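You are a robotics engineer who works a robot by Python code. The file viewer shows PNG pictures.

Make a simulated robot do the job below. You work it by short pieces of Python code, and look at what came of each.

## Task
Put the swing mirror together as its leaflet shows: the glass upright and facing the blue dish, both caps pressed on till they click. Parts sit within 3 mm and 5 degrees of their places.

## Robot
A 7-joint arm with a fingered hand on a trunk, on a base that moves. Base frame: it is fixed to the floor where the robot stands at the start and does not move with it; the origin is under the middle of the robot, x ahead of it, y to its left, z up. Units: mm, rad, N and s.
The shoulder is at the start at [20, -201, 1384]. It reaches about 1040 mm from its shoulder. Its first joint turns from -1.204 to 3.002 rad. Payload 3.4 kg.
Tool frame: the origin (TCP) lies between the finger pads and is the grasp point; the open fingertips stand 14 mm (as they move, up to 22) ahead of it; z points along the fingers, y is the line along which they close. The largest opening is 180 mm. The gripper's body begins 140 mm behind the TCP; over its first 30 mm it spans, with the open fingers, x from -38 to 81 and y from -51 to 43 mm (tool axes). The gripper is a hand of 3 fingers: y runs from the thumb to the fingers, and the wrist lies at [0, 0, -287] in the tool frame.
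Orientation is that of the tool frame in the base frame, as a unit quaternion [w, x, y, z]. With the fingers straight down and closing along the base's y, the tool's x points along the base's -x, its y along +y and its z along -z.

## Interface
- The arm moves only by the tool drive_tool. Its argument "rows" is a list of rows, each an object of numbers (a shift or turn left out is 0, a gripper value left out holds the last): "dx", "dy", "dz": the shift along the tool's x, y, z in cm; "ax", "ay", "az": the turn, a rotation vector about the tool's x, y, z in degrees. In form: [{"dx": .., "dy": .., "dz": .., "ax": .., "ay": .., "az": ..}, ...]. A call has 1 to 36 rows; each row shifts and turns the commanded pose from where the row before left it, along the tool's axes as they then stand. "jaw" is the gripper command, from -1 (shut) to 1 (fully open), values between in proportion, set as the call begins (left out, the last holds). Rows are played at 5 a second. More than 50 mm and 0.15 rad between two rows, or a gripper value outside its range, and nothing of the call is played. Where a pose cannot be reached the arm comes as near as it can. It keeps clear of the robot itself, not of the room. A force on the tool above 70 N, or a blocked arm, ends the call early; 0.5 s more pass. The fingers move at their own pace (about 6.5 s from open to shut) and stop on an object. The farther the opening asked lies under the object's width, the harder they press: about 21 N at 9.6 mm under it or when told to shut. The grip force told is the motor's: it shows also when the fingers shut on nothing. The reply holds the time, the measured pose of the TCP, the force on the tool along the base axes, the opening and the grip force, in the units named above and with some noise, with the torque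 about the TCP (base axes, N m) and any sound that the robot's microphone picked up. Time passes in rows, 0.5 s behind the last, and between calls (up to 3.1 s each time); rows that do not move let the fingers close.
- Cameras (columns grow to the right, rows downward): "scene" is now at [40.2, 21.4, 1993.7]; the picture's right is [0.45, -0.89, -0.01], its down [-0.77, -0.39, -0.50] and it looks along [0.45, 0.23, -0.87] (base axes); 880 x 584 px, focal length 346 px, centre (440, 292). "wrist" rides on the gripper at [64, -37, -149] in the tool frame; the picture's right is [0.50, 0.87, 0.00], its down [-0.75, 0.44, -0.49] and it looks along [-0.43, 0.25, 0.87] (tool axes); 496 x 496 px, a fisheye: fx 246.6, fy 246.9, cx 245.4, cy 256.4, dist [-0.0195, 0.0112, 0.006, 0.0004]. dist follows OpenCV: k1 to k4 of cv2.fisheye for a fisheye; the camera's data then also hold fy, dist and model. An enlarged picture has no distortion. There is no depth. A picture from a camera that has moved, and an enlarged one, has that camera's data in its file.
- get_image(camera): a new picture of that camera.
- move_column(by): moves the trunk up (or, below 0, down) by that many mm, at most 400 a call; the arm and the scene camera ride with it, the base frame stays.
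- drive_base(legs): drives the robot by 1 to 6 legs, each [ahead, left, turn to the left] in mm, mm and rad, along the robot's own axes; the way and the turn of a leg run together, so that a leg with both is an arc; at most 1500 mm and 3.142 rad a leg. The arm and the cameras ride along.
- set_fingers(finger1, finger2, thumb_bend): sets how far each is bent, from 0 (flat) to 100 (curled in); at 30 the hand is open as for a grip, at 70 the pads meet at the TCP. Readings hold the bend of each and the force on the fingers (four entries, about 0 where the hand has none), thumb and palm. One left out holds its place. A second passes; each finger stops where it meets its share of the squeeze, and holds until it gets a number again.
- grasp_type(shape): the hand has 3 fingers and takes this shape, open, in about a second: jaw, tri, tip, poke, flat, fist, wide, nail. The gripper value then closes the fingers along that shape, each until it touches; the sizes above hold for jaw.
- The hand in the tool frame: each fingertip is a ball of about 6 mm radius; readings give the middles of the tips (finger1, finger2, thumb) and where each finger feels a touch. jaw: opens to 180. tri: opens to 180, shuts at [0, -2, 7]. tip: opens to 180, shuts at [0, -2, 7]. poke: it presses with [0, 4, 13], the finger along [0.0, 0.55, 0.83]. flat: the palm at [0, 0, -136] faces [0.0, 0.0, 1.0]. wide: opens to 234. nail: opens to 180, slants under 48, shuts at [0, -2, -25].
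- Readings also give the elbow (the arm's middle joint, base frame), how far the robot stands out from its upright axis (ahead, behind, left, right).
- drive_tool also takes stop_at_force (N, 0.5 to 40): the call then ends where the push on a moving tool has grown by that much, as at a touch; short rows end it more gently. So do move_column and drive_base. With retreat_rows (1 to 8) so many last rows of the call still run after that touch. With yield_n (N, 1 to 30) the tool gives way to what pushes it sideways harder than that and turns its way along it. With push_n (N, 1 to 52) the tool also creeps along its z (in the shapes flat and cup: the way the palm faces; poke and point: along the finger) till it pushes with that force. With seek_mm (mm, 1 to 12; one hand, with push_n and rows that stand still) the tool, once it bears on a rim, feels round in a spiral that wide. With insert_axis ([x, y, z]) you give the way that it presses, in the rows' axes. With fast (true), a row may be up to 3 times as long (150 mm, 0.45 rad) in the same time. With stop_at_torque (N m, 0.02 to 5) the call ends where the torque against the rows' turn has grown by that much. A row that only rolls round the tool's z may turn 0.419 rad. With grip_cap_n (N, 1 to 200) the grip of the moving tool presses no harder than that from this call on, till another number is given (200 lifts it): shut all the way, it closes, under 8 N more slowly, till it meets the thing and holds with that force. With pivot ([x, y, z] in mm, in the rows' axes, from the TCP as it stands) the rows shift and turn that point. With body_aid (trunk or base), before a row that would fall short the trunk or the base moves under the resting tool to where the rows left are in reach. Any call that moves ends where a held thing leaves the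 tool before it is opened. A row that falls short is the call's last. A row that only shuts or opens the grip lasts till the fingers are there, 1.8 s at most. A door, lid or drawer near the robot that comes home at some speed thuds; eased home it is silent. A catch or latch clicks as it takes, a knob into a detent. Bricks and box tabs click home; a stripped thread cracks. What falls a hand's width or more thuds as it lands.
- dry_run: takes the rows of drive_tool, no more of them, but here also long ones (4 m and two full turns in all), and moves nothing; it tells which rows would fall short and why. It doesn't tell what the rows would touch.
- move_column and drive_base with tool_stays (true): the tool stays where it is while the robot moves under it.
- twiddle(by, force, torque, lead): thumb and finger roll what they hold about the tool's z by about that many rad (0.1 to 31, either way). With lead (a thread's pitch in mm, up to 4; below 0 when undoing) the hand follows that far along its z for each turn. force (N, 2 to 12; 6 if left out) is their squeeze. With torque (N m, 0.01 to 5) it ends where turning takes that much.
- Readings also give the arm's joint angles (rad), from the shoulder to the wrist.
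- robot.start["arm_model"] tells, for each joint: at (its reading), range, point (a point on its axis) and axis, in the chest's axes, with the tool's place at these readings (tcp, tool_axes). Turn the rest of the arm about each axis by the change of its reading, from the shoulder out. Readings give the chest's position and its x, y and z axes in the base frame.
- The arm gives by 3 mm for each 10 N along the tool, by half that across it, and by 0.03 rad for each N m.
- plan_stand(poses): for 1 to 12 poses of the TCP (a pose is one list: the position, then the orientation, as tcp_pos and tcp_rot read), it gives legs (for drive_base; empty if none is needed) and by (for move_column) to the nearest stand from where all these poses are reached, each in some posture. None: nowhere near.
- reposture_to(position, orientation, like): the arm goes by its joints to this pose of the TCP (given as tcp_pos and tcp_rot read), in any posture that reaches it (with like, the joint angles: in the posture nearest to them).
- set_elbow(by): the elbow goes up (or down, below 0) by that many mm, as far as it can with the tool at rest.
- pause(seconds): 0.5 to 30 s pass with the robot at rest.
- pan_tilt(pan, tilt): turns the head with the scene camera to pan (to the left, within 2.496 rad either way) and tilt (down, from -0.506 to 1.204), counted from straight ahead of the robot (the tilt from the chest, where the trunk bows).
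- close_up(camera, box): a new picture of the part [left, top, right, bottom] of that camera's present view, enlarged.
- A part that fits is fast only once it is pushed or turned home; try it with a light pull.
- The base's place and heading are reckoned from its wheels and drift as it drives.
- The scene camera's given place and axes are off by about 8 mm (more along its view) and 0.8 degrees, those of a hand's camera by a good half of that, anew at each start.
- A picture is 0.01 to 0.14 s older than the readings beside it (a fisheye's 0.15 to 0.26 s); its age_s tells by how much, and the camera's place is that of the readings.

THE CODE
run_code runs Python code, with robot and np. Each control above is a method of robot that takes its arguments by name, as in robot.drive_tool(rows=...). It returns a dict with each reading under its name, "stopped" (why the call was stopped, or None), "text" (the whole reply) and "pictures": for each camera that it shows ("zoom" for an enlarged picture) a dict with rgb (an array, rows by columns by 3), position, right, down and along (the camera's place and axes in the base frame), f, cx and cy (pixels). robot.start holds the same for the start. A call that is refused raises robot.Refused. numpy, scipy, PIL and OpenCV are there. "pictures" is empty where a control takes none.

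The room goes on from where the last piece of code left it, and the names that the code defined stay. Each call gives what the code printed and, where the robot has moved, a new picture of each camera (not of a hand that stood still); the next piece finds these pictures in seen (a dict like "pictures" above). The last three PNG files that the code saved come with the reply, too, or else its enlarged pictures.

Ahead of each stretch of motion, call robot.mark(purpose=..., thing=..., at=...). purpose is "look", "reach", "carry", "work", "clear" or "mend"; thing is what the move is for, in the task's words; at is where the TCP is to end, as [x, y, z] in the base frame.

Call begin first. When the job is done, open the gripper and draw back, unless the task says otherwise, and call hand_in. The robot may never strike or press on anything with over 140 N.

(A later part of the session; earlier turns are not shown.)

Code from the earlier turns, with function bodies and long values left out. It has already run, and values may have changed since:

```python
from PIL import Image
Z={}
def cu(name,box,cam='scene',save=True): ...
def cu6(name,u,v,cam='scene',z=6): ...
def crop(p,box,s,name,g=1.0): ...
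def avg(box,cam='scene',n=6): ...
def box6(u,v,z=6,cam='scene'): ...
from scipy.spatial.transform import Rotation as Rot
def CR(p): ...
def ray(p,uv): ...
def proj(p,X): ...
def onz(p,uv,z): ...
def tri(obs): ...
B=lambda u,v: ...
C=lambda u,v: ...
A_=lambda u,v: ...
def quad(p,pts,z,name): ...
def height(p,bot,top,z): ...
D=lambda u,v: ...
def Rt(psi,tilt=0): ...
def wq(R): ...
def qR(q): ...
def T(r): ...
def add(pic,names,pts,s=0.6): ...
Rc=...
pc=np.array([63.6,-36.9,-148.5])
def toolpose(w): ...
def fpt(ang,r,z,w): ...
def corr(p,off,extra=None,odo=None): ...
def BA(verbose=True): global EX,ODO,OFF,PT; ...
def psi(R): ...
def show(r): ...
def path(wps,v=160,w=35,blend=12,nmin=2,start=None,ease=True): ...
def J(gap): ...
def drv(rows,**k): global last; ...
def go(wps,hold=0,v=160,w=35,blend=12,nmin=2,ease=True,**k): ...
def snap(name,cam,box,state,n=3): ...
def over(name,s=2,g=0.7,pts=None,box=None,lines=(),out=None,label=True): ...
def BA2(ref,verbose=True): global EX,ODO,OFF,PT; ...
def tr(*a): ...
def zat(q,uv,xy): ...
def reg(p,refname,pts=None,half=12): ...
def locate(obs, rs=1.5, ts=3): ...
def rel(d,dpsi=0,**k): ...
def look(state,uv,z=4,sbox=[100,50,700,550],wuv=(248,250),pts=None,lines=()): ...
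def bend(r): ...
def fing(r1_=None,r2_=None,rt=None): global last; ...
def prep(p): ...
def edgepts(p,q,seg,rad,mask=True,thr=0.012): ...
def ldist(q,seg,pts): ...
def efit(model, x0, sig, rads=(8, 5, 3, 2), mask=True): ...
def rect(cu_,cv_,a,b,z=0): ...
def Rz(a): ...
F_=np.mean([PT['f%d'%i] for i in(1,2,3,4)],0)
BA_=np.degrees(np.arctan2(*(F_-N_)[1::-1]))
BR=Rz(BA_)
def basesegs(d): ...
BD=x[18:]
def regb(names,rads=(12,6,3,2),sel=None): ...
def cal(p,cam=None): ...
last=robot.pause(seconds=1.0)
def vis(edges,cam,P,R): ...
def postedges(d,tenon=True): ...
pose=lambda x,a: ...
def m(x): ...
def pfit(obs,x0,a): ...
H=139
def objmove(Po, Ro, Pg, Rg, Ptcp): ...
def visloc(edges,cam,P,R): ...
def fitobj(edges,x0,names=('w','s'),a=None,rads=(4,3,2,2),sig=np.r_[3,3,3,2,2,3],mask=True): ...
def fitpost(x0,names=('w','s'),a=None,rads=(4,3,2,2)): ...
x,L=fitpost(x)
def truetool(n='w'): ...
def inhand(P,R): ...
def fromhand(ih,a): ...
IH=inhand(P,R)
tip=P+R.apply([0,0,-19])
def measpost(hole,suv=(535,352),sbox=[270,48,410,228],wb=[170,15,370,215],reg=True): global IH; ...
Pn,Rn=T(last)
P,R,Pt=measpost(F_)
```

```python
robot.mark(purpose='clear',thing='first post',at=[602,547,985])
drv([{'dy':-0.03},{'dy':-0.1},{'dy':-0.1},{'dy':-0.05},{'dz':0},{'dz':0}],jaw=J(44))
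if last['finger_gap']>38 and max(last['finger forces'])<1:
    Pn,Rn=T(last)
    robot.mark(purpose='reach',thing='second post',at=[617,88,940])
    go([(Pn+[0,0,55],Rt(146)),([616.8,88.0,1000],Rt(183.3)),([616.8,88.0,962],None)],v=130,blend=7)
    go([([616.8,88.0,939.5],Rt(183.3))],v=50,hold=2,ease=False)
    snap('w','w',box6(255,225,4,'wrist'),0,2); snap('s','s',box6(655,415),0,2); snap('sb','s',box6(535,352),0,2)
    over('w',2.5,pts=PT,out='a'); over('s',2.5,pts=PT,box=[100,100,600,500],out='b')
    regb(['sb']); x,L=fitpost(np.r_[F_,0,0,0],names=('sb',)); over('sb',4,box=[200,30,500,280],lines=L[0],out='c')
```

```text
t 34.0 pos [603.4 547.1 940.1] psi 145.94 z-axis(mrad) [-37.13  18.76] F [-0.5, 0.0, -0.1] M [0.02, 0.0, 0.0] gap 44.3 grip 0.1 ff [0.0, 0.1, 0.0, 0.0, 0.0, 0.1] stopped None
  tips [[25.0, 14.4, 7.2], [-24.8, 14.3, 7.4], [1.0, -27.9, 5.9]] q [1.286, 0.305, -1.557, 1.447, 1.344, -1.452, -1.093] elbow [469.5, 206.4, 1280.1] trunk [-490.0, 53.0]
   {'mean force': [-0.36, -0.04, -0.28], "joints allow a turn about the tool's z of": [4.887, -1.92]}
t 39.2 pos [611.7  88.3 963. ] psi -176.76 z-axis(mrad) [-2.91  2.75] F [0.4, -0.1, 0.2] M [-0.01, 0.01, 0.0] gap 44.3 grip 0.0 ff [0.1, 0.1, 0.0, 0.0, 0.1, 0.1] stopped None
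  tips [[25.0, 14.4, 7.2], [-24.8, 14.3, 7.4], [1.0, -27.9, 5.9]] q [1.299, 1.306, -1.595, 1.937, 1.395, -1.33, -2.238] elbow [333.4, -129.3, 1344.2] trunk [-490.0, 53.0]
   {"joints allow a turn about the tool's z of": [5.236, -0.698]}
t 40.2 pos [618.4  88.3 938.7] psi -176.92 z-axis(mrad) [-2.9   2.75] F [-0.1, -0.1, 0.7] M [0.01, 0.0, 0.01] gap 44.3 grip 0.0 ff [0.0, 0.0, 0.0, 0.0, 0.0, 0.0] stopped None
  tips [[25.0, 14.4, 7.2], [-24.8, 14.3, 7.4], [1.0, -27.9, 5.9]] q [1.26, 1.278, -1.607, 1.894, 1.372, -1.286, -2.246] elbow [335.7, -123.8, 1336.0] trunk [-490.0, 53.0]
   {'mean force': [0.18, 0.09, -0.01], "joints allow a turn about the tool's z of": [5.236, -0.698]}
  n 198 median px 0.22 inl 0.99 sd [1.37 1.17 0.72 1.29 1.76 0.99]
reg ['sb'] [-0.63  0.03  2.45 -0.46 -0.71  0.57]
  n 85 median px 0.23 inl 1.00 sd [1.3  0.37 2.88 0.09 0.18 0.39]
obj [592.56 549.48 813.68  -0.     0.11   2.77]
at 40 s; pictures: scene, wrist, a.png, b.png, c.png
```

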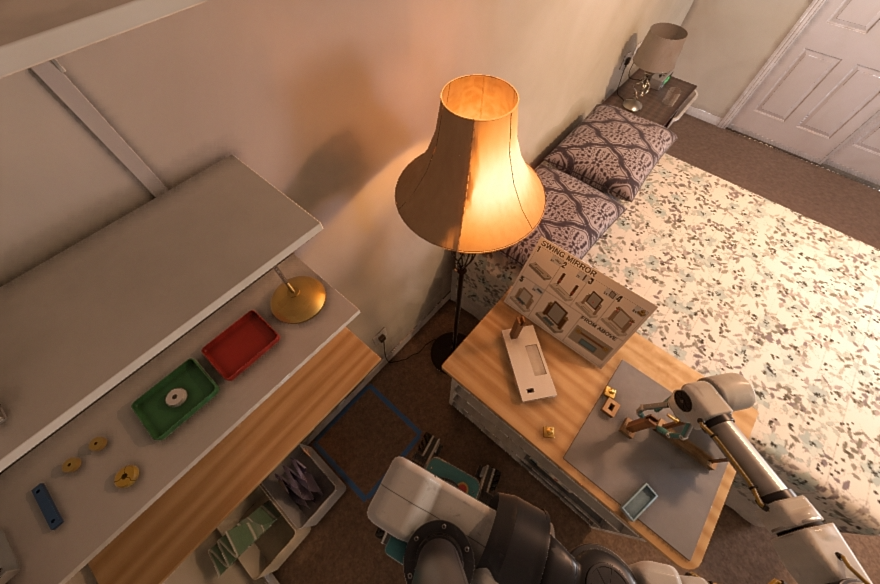

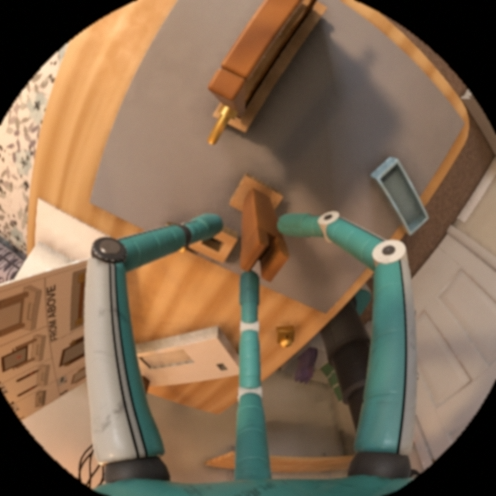

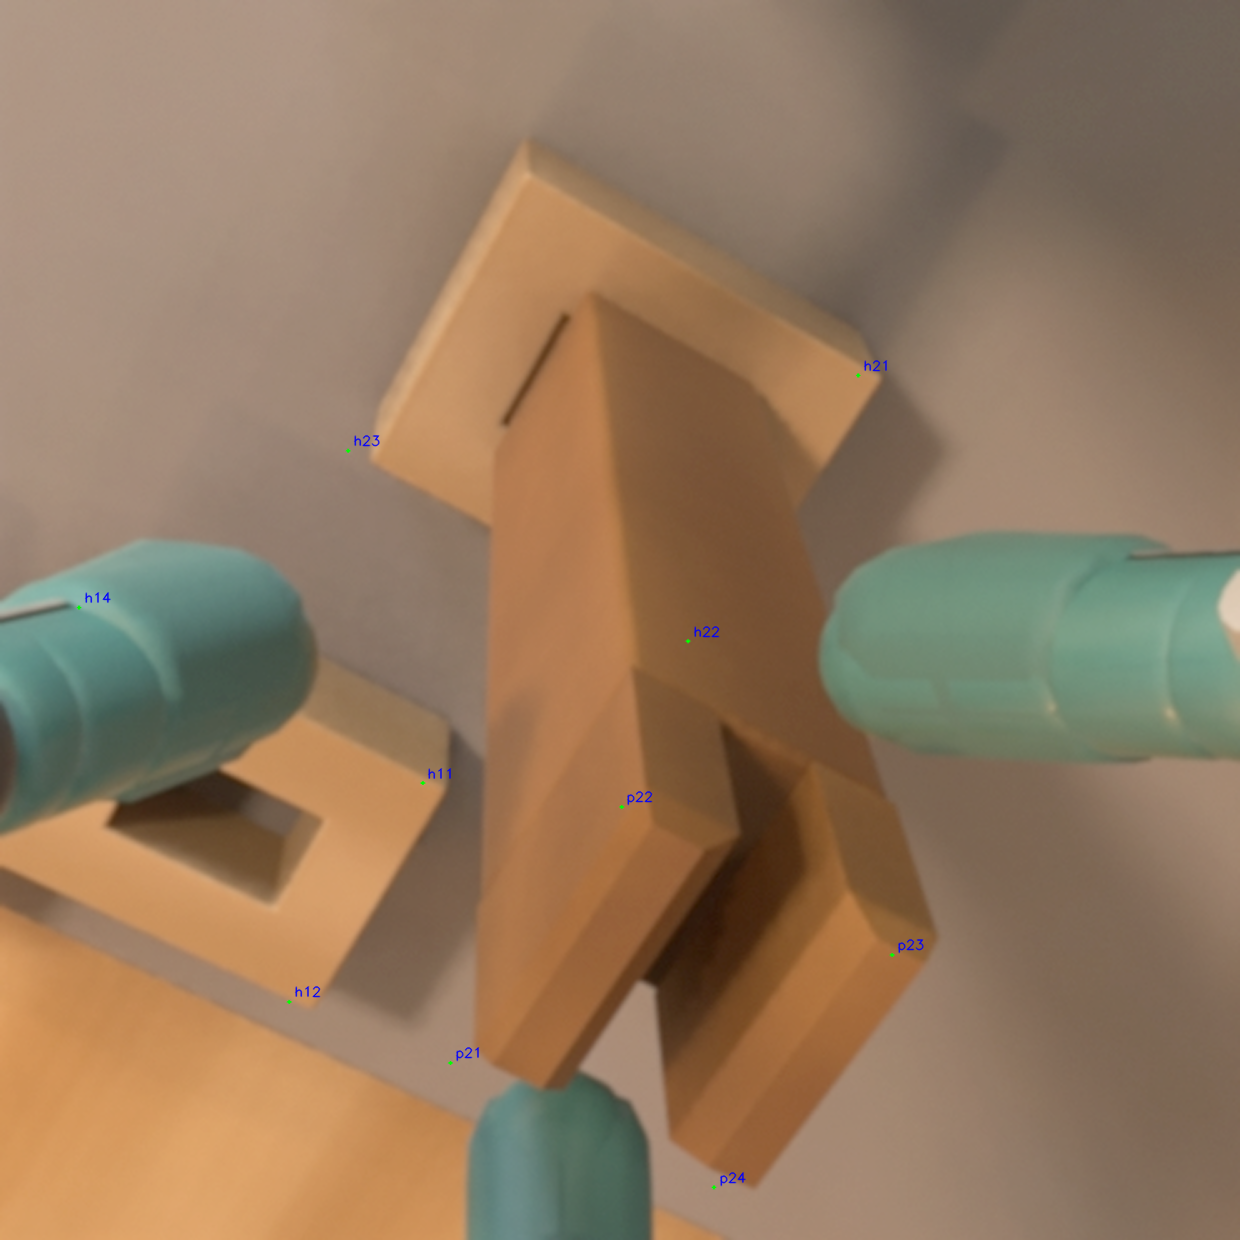

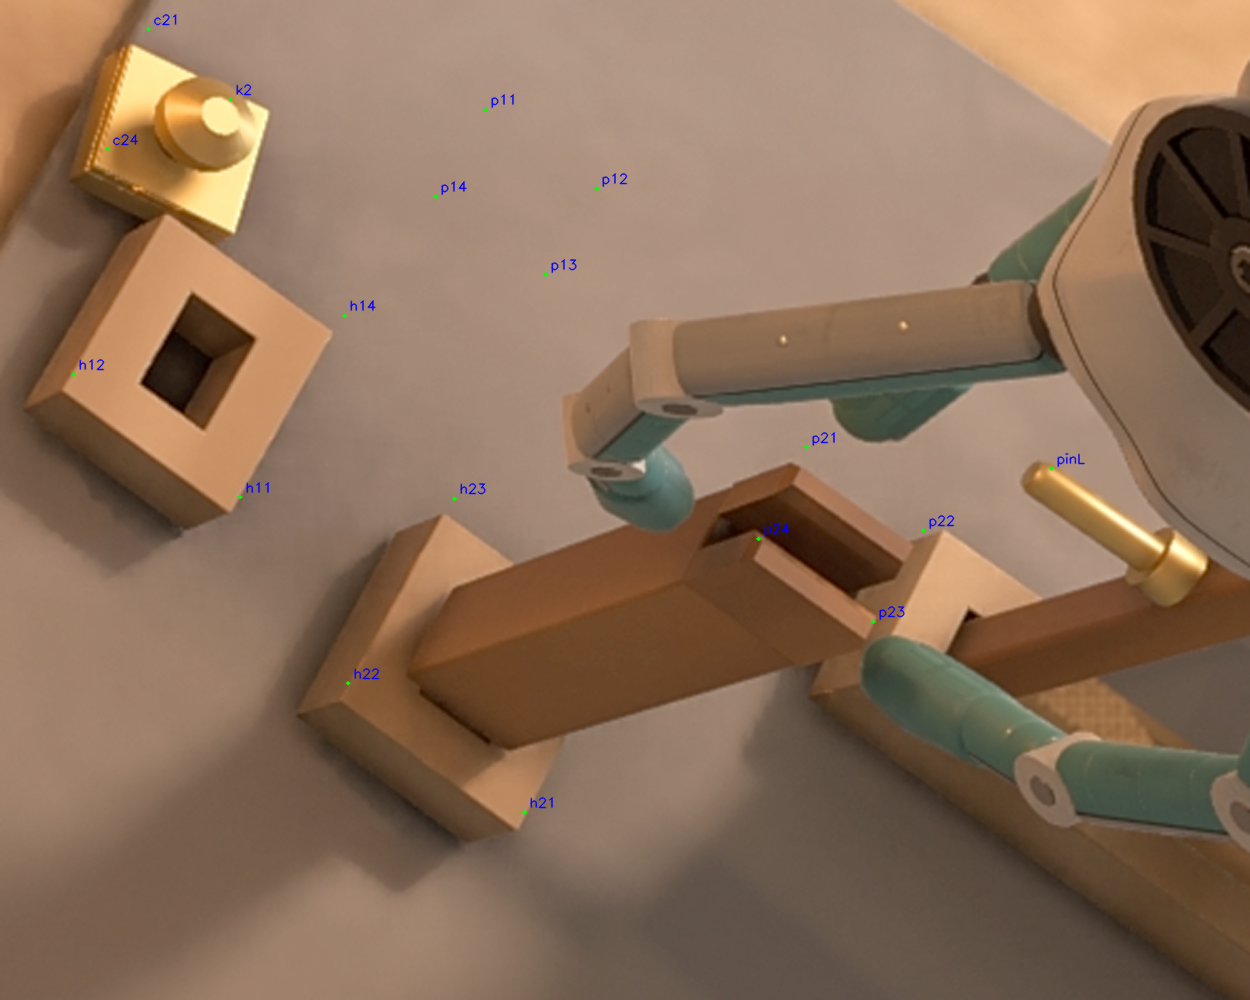

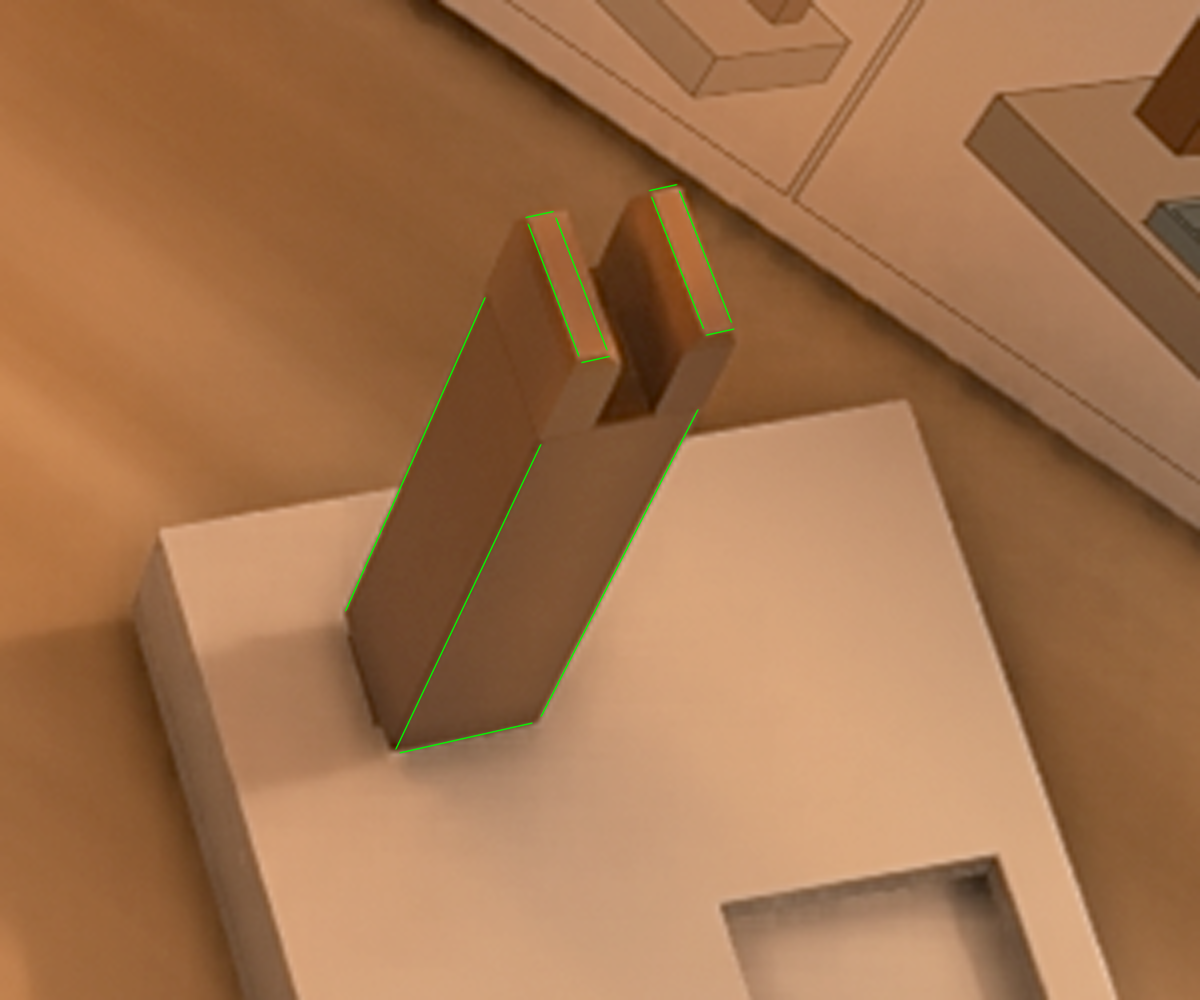

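```python
Z['s']['q']=corr(Z['s'],OFF['s'],np.array([0,0,0,0,0,0.5]))
x=pfit([('w',(11.25,-11,H),(489,1062)),('w',(11.25,11,H),(753,1190)),('w',(-11.25,11,H),(927,957)),('w',(-11.6,-11.6,0),(592,290)),('s',(11.25,-11,H),(796,463)),('s',(11.25,11,H),(748,554)),('s',(11.6,11.6,0),(408,675))],np.r_[605.7,88,812.7,0,0,0],93.3)
x,L=fitpost(x,a=93.3); P,R=pose(x,93.3); IH=inhand(P,R); top=IH[0]+IH[1].apply([0,0,H]); print(IH[0],top)
Image.fromarray(np.hstack([over('w',2.5,box=[130,50,400,482],lines=L[0]),over('s',4,box=[240,200,500,470],lines=L[1])])).save('a.png')
```

```text
pfit [606.41  87.38 811.18  -0.12   0.08   0.48] [ 0.8   0.72 -0.63 -0.99 -0.51  0.59  0.03 -0.31  0.56  0.08  0.59  0.54 -0.74  0.13]
  n 242 median px 0.25 inl 0.97 sd [0.12 0.05 0.08 0.05 0.05 0.11]
obj [606.35  87.47 811.2   -0.01   0.02   0.3 ]
[  0.56  11.42 128.29] [  0.04  11.83 -10.71]
at 40 s; pictures: a.png
```

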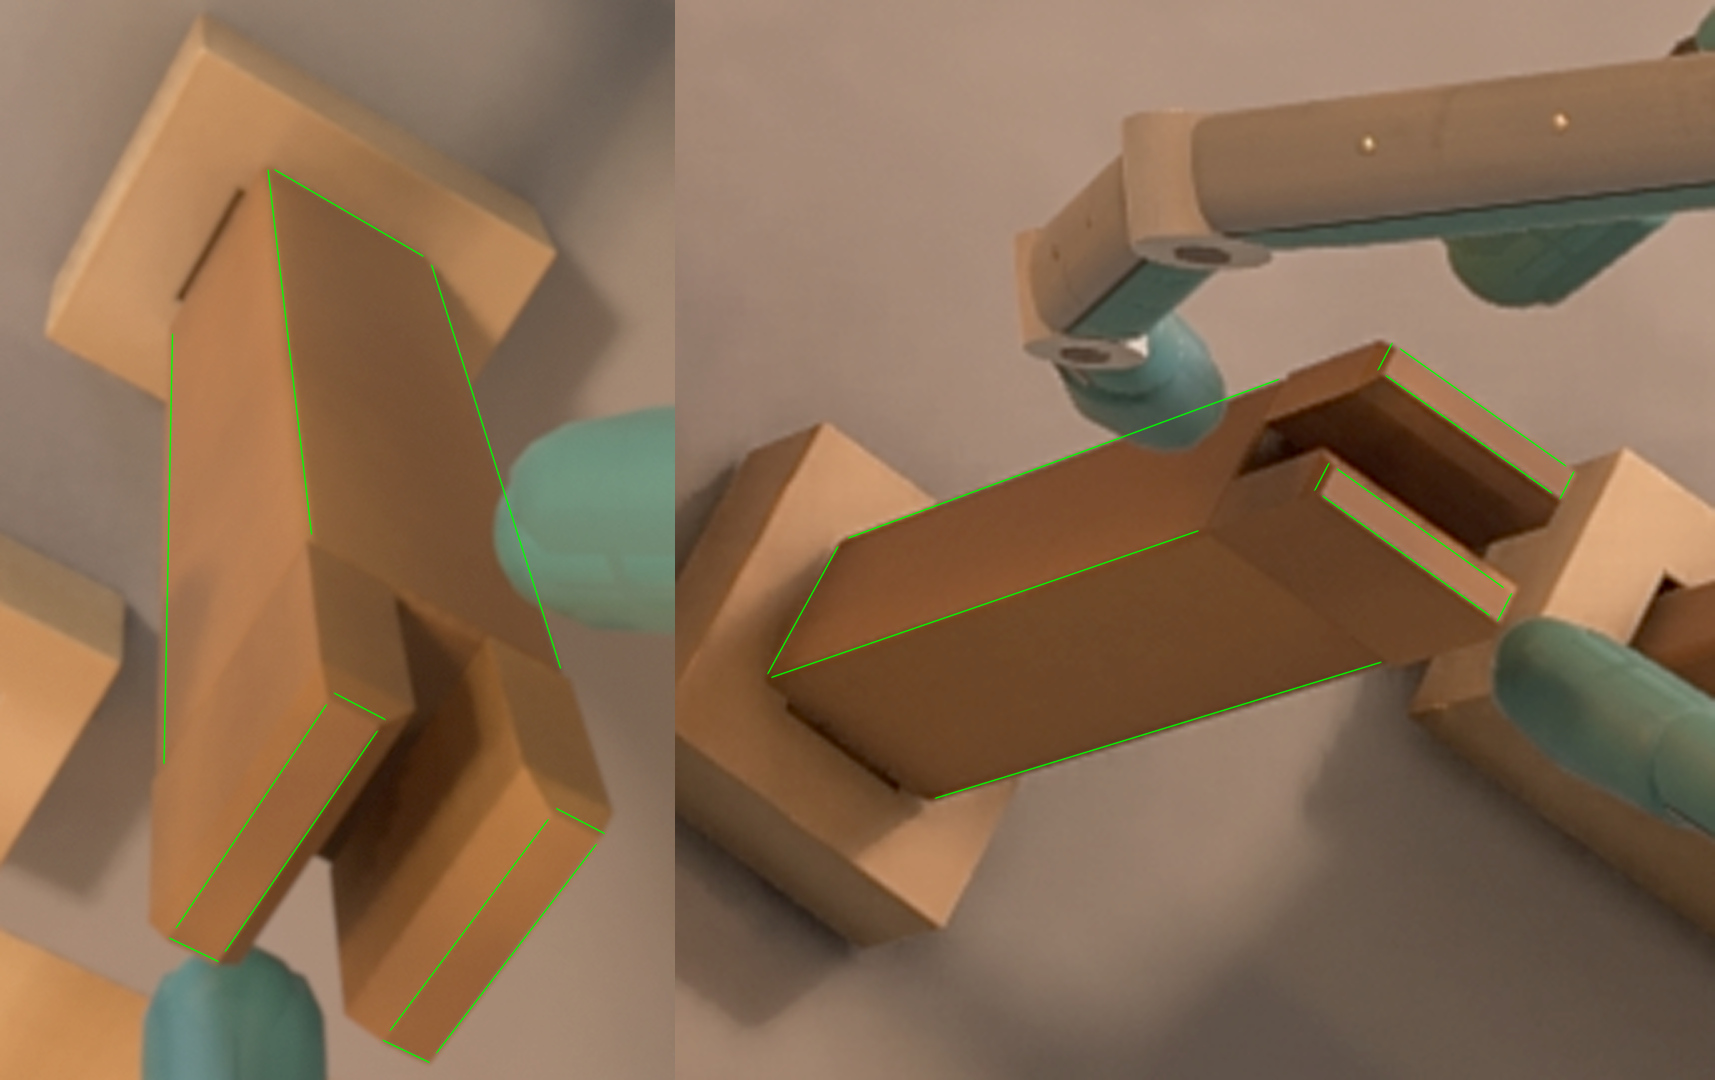

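```python
drv([{'dy':0.3},{'dy':0.2}]+[{'dz':0}]*8,jaw=-1)
snap('w','w',box6(255,225,4,'wrist'),0,2); snap('s','s',box6(655,415),0,2); Z['s']['q']=corr(Z['s'],OFF['s'],np.array([0,0,0,0,0,0.5]))
x,L=fitpost(x,a=93.3,rads=(8,5,3,2,2)); P,R=pose(x,93.3); IH=inhand(P,R); top=IH[0]+IH[1].apply([0,0,H]); print(IH[0],top)
Image.fromarray(np.hstack([over('w',2.5,box=[130,50,400,482],lines=L[0]),over('s',4,box=[240,200,500,470],lines=L[1])])).save('a.png')
```

```text
t 42.8 pos [613.9  87.3 938.3] psi -176.92 z-axis(mrad) [-2.9   2.75] F [-0.2, 0.0, 0.0] M [-0.03, 0.03, 0.01] gap 12.4 grip 17.7 ff [15.0, 15.0, 0.0, 0.0, 8.9, 0.0] stopped None
  tips [[14.8, 6.0, 5.6], [-16.1, 6.8, 6.2], [0.1, 1.9, 3.5]] q [1.257, 1.288, -1.607, 1.906, 1.367, -1.283, -2.243] elbow [333.2, -127.6, 1337.6] trunk [-490.0, 53.0]
   {'mean force': [-0.09, -0.04, -0.07], 'touch': [[11.3, 6.1, 5.3], [-13.1, 7.2, 6.2], [0.4, 4.9, 3.9]], "joints allow a turn about the tool's z of": [5.236, -0.698]}
  n 92 median px 0.29 inl 0.85 sd [0.18 0.08 0.1  0.05 0.07 0.22]
obj [604.3   85.98 814.34   0.09   1.72  -0.17]
[  0.39   9.49 122.36] [  0.3    5.78 -16.59]
at 43 s; pictures: scene, wrist, a.png
```

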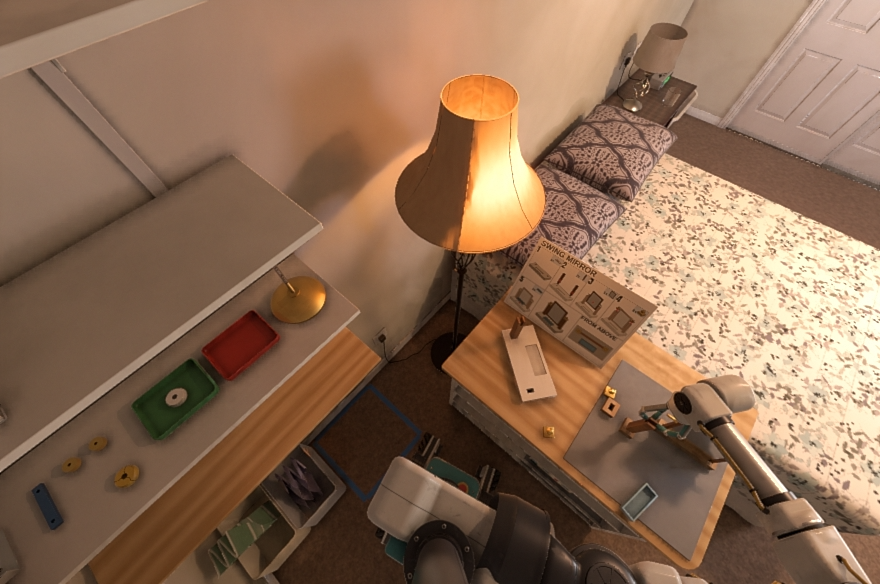

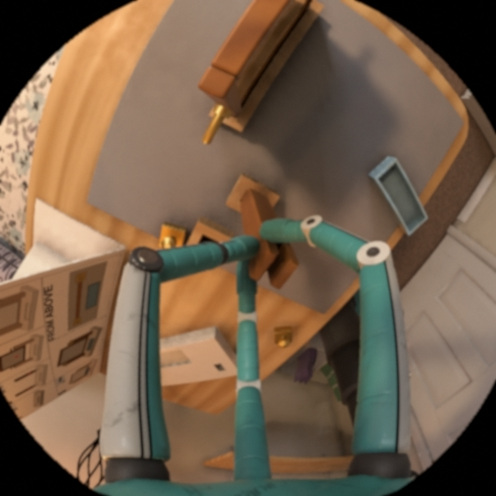

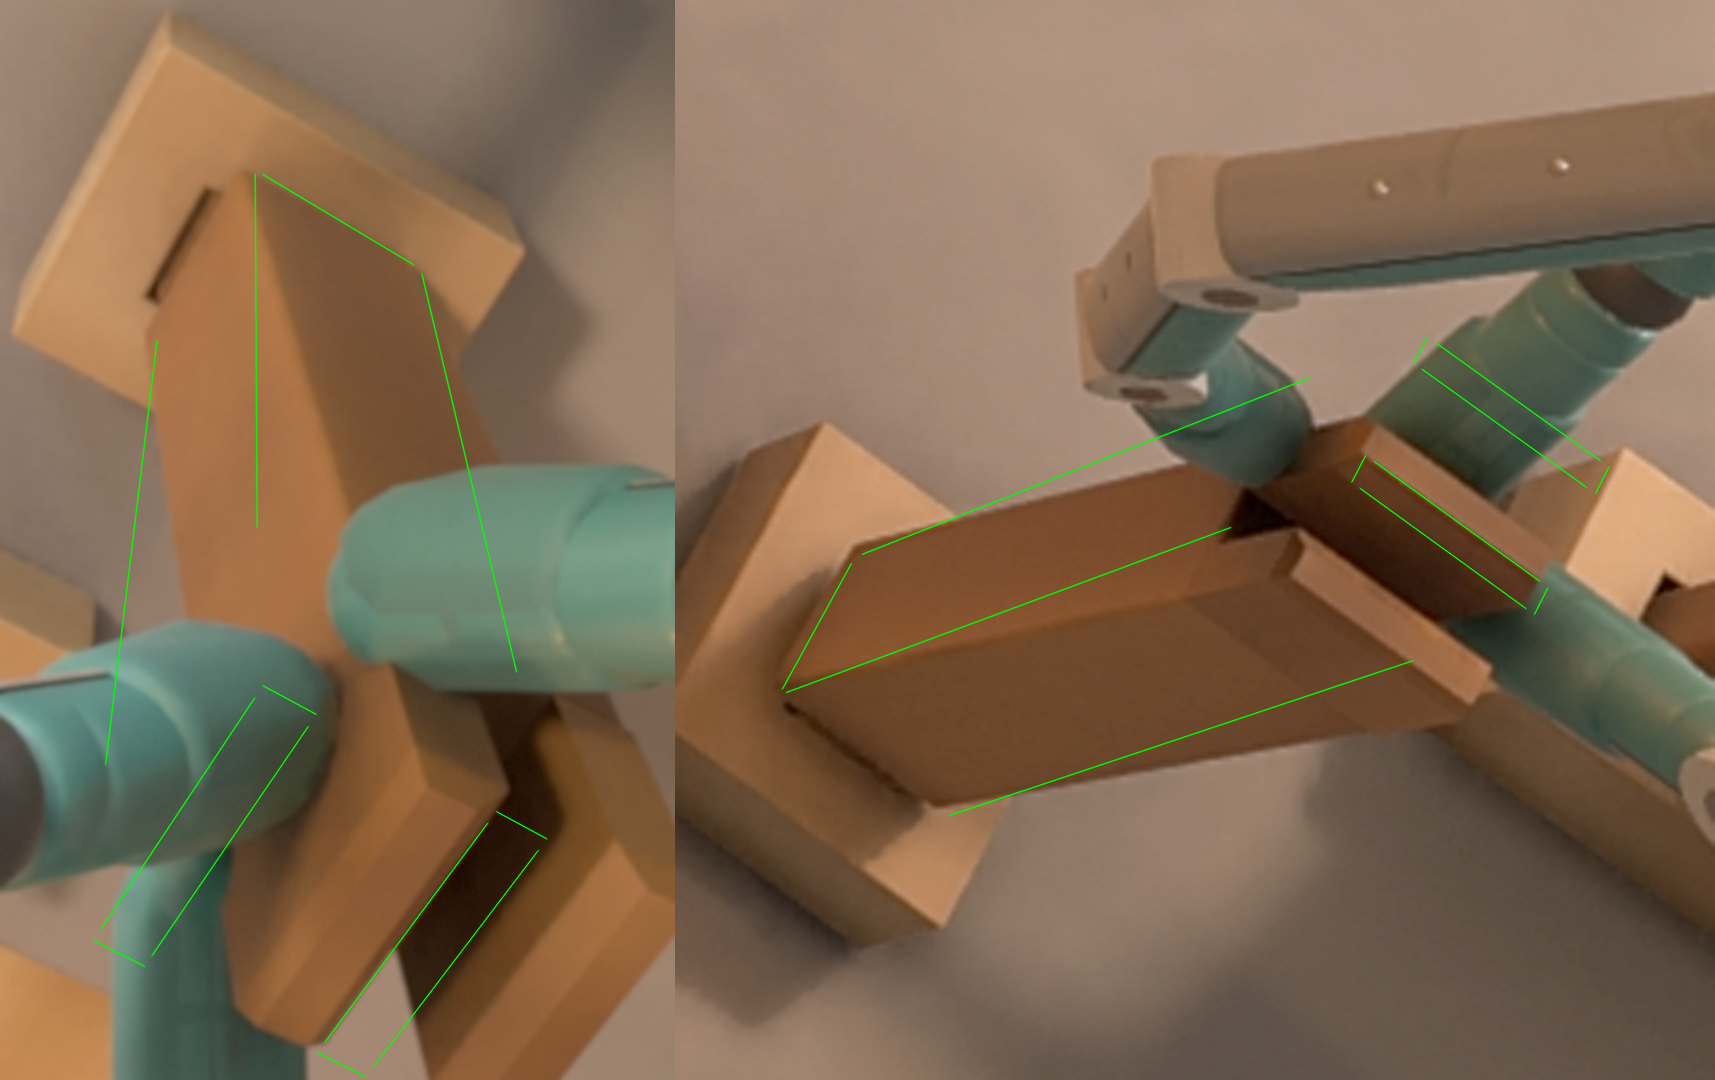

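```python
robot.mark(purpose='mend',thing='second post',at=[614,88,939])
fing(23,23,20)
def chk(x0,a=93.3):
    global IH
    snap('w','w',box6(255,225,4,'wrist'),0,2); snap('s','s',box6(655,415),0,2); Z['s']['q']=corr(Z['s'],OFF['s'],np.array([0,0,0,0,0,0.5]))
    x,L=fitpost(x0,a=a,rads=(8,5,3,2,2)); P,R=pose(x,a); IH=inhand(P,R); top=IH[0]+IH[1].apply([0,0,H]); print(IH[0],top)
    Image.fromarray(np.hstack([over('w',2.5,box=[130,50,400,482],lines=L[0]),over('s',4,box=[240,200,500,470],lines=L[1])])).save('a.png'); return x
x=chk(np.r_[606.35,87.47,811.2,0,0,0.3])
```

```text
t 43.9 pos [614.   87.4 938.7] psi -176.92 z-axis(mrad) [-1.45  1.38] F [-0.2, -0.6, 0.6] M [0.03, 0.01, -0.02] gap 25.3 grip 0.1 ff [0.1, 0.0, 0.0, 0.0, 0.0, 0.0] stopped None
  tips [[21.2, 12.0, 7.6], [-22.3, 11.7, 7.1], [-0.3, -22.4, 7.3]] q [1.257, 1.288, -1.607, 1.906, 1.367, -1.283, -2.243] elbow [333.2, -127.6, 1337.6] trunk [-490.0, 53.0]
   {'mean force': [0.35, -0.21, -0.2]}
  bend [62.0, 62.0, 63.0] {'finger1': 62.44444444444444, 'finger2': 62.44444444444444, 'thumb_bend': 63.77777777777778} r [24.36 25.18 22.4 ]
  n 263 median px 0.27 inl 0.90 sd [0.1  0.07 0.08 0.04 0.04 0.13]
obj [605.85  86.45 810.96   0.03  -0.03  -0.13]
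[  0.02   8.1  126.1 ] [ -0.45   8.53 -12.9 ]
at 44 s; pictures: scene, wrist, a.png
```

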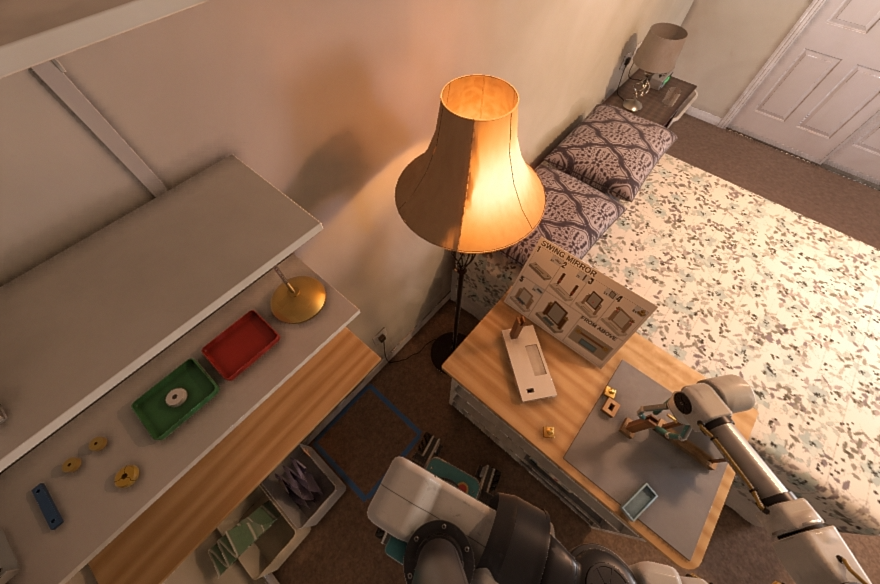

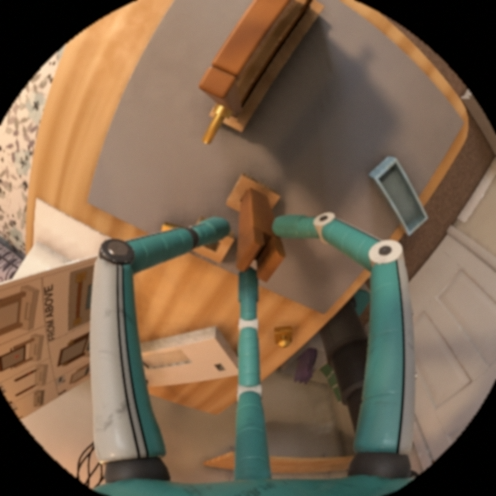

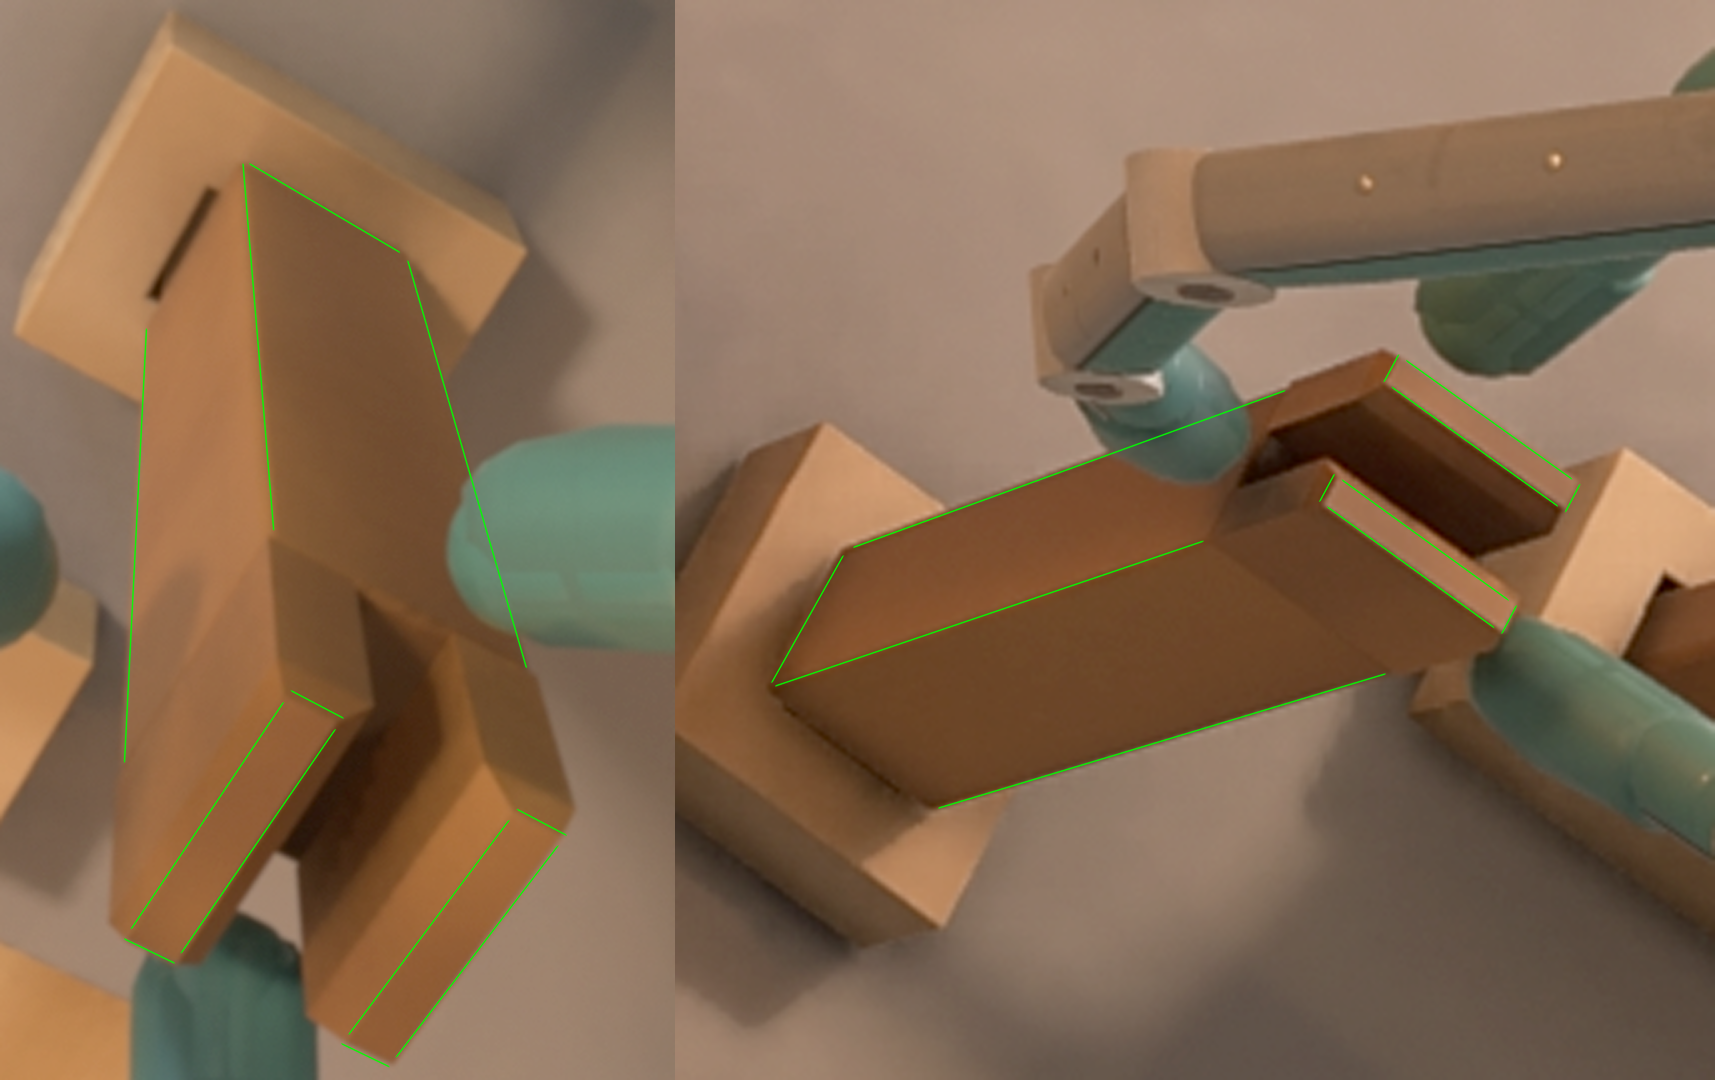

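```python
drv([{'dz':-0.4,'dy':0.05}])
fing(12.6,13.0,None)
x=chk(x)
```

```text
t 44.7 pos [612.9  86.1 942.3] psi -176.92 z-axis(mrad) [-1.45  1.38] F [0.1, -0.8, -0.6] M [0.0, 0.02, 0.02] gap 25.3 grip 0.0 ff [0.0, 0.0, 0.0, 0.0, 0.1, 0.1] stopped None
  tips [[21.2, 12.0, 7.6], [-22.4, 11.8, 8.0], [-0.3, -22.4, 7.3]] q [1.26, 1.293, -1.604, 1.915, 1.37, -1.292, -2.241] elbow [331.1, -129.0, 1333.4] trunk [-490.0, 53.0]
   {"joints allow a turn about the tool's z of": [5.236, -0.698]}
t 46.0 pos [614.2  88.  942. ] psi -176.92 z-axis(mrad) [-2.9   2.75] F [1.1, 0.7, 0.3] M [-0.01, -0.01, -0.02] gap 19.1 grip 7.8 ff [7.4, 8.3, 0.0, 0.0, 0.0, 0.1] stopped None
  tips [[12.1, 9.4, 8.2], [-12.7, 8.6, 8.9], [-0.3, -22.4, 7.3]] q [1.262, 1.292, -1.602, 1.913, 1.37, -1.292, -2.239] elbow [334.9, -129.1, 1340.2] trunk [-490.0, 53.0]
   {'mean force': [-0.09, -0.19, 0.36], 'touch': [[11.1, 10.3, 6.9], [-11.9, 10.4, 6.8], None]}
  bend [66.0, 66.0, 63.0] {'finger1': 67.06666666666666, 'finger2': 66.88888888888889} r [15.32 15.34 22.4 ]
  n 216 median px 0.28 inl 0.94 sd [0.14 0.06 0.09 0.05 0.06 0.16]
obj [604.79  88.29 809.21   0.72   0.59   2.28]
[ -0.4    8.61 132.19] [ 0.93  7.79 -6.8 ]
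at 46 s; pictures: scene, wrist, a.png
```

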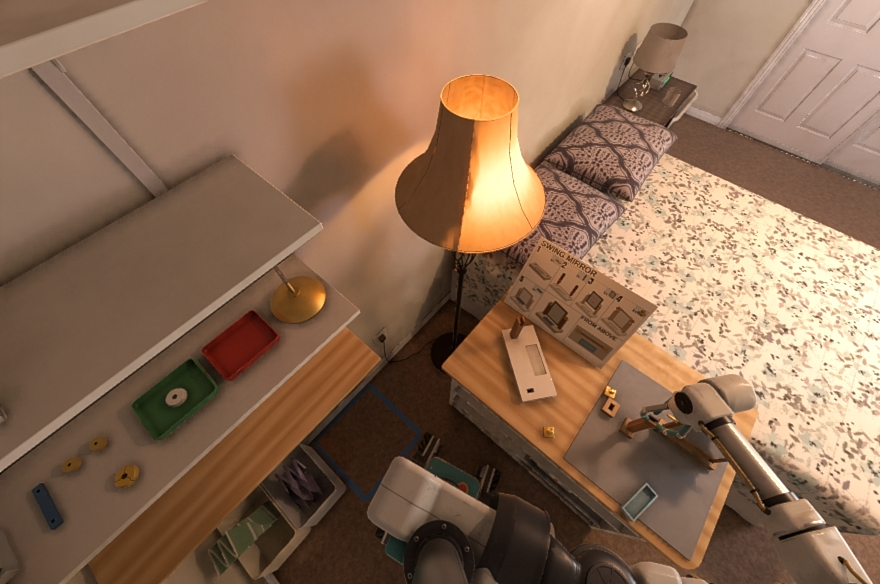

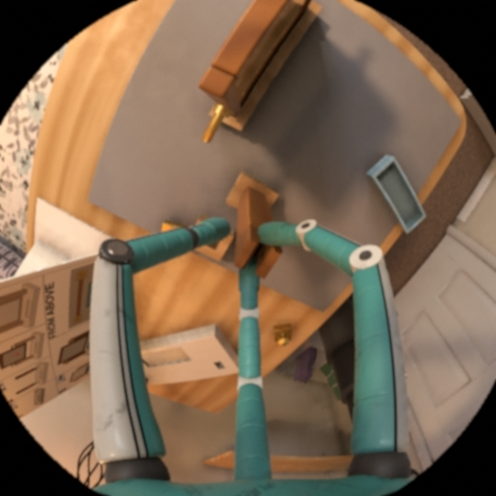

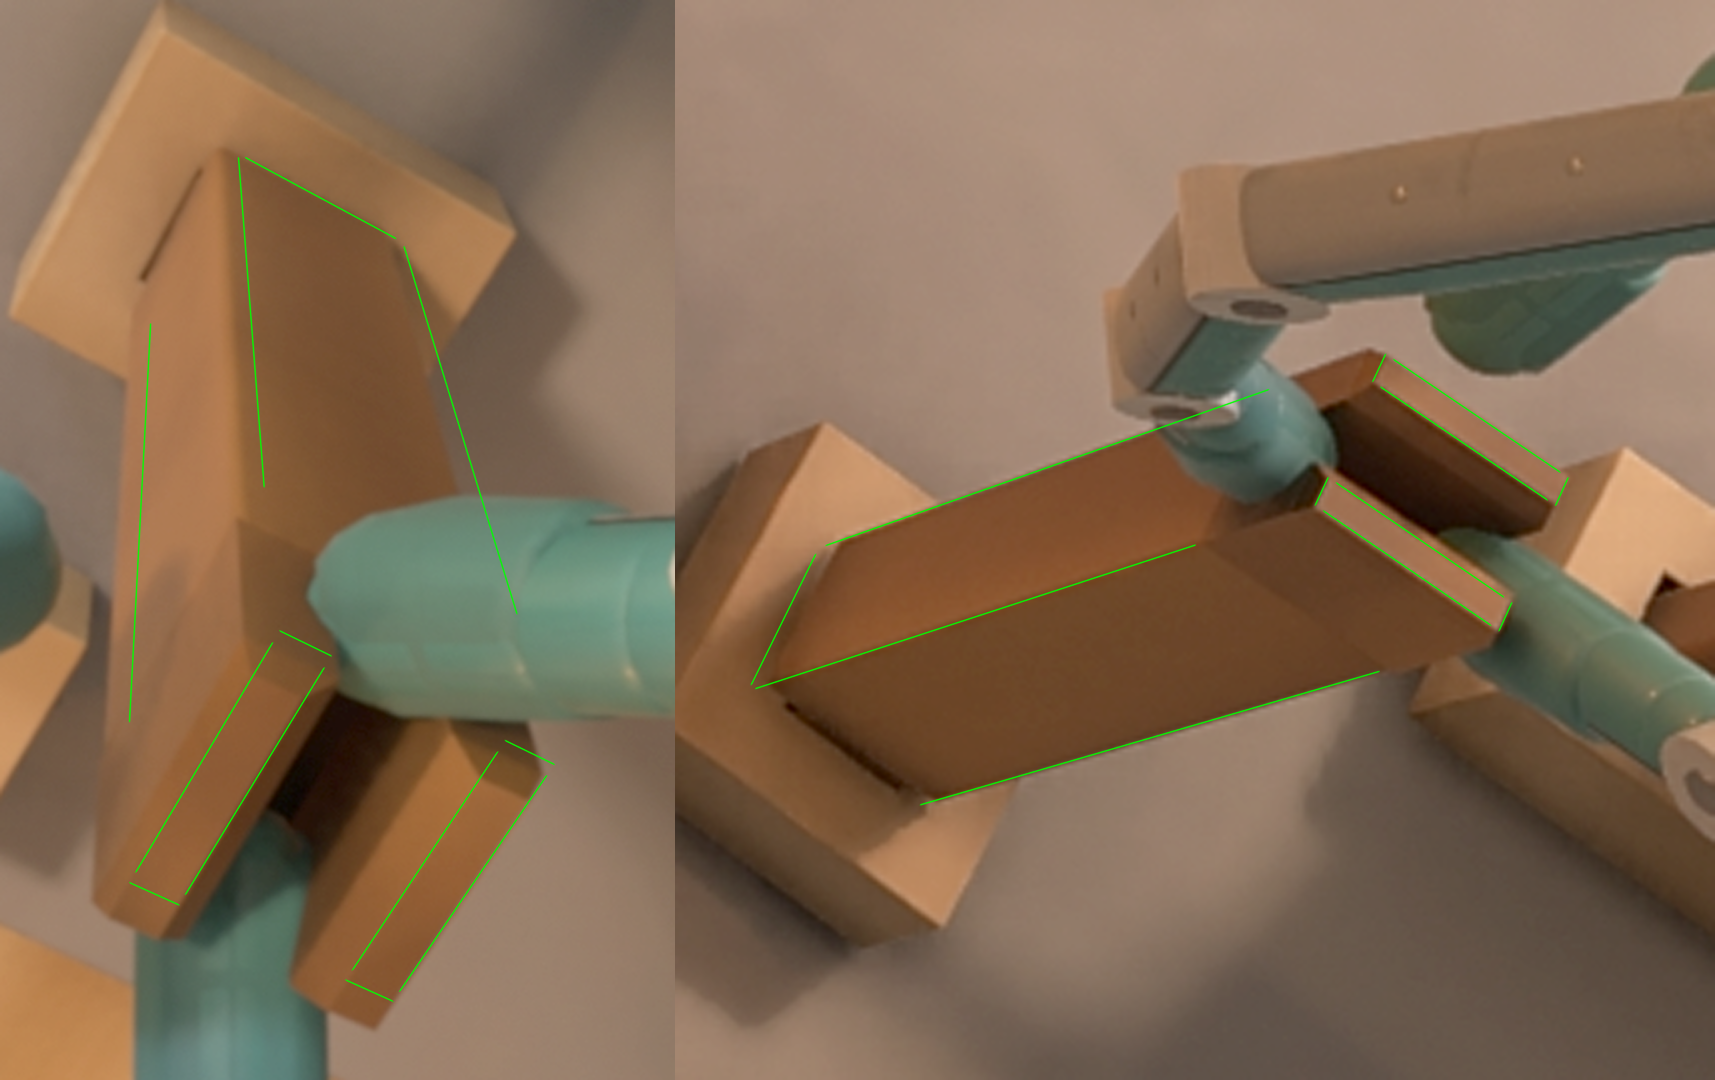

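```python
drv([{'dz':0}]*8,jaw=-1)
tp=np.array(last['fingertips'])
if tp[2,1]<-4 and last['finger forces'][4]>8:
    Pn,Rn=T(last)
    robot.mark(purpose='carry',thing='second post',at=[482,384,941])
    go([(Pn+[0,0,45],None),(Pn+[-6,14,68],Rt(182)),([488,368,1000],Rt(147)),([481.5,385,972],Rt(145.3))],v=120,blend=8,hold=3)
    snap('w','w',box6(255,225,4,'wrist'),0,2); snap('wB','w',[150,140,350,340],0,2); snap('s','s',box6(535,365),0,2)
    regb(['s']); regb(['w','wB'])
    over('w',2.5,out='a'); over('s',5,box=[340,320,560,520],out='b'); over('wB',2,lines=basesegs(BD),out='c')
```

```text
t 47.8 pos [613.9  87.9 941.7] psi -176.92 z-axis(mrad) [-4.28  1.3 ] F [-0.4, 0.5, -0.2] M [0.01, 0.07, -0.01] gap 11.2 grip 21.2 ff [26.7, 27.7, 0.0, 0.0, 20.3, 0.0] stopped None
  tips [[9.9, 7.4, 7.1], [-8.7, 8.3, 7.3], [-0.2, -7.0, 5.6]] q [1.26, 1.292, -1.602, 1.913, 1.372, -1.292, -2.241] elbow [334.9, -129.1, 1340.2] trunk [-490.0, 53.0]
   {'mean force': [-0.03, -0.01, 0.11], 'touch': [[11.3, 7.2, 6.9], [-9.8, 7.4, 6.3], [-0.1, -2.7, 5.1]], "joints allow a turn about the tool's z of": [5.236, -0.698]}
t 52.4 pos [479.  385.1 971.8] psi 145.69 z-axis(mrad) [ 0.93 -1.77] F [-0.4, 0.0, -0.6] M [-0.01, 0.01, 0.01] gap 12.4 grip 20.3 ff [25.4, 27.3, 0.0, 0.1, 24.8, 0.0] stopped None
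  tips [[9.8, 5.8, 6.2], [-10.6, 5.2, 6.2], [0.3, -7.3, 6.5]] q [1.246, 0.785, -1.58, 2.222, 1.237, -1.527, -0.792] elbow [443.5, 20.7, 1286.3] trunk [-490.0, 53.0]
   {'mean force': [-0.11, 0.23, -0.87], 'touch': [[11.3, 3.8, 5.7], [-10.0, 4.7, 6.6], [-0.3, -6.1, 5.9]], "joints allow a turn about the tool's z of": [4.014, -2.269]}
  n 178 median px 0.20 inl 0.98 sd [1.51 1.16 0.74 1.29 1.93 0.99]
reg ['s'] [-0.76 -0.02  2.29 -0.56 -0.67  0.28]
  n 220 median px 0.27 inl 0.95 sd [2.6  4.02 0.75 1.27 0.81 0.5 ]
reg ['w', 'wB'] [-7.63 -1.39  0.18 -0.91  1.61  2.42]
at 52 s; pictures: scene, wrist, a.png, b.png, c.png
```

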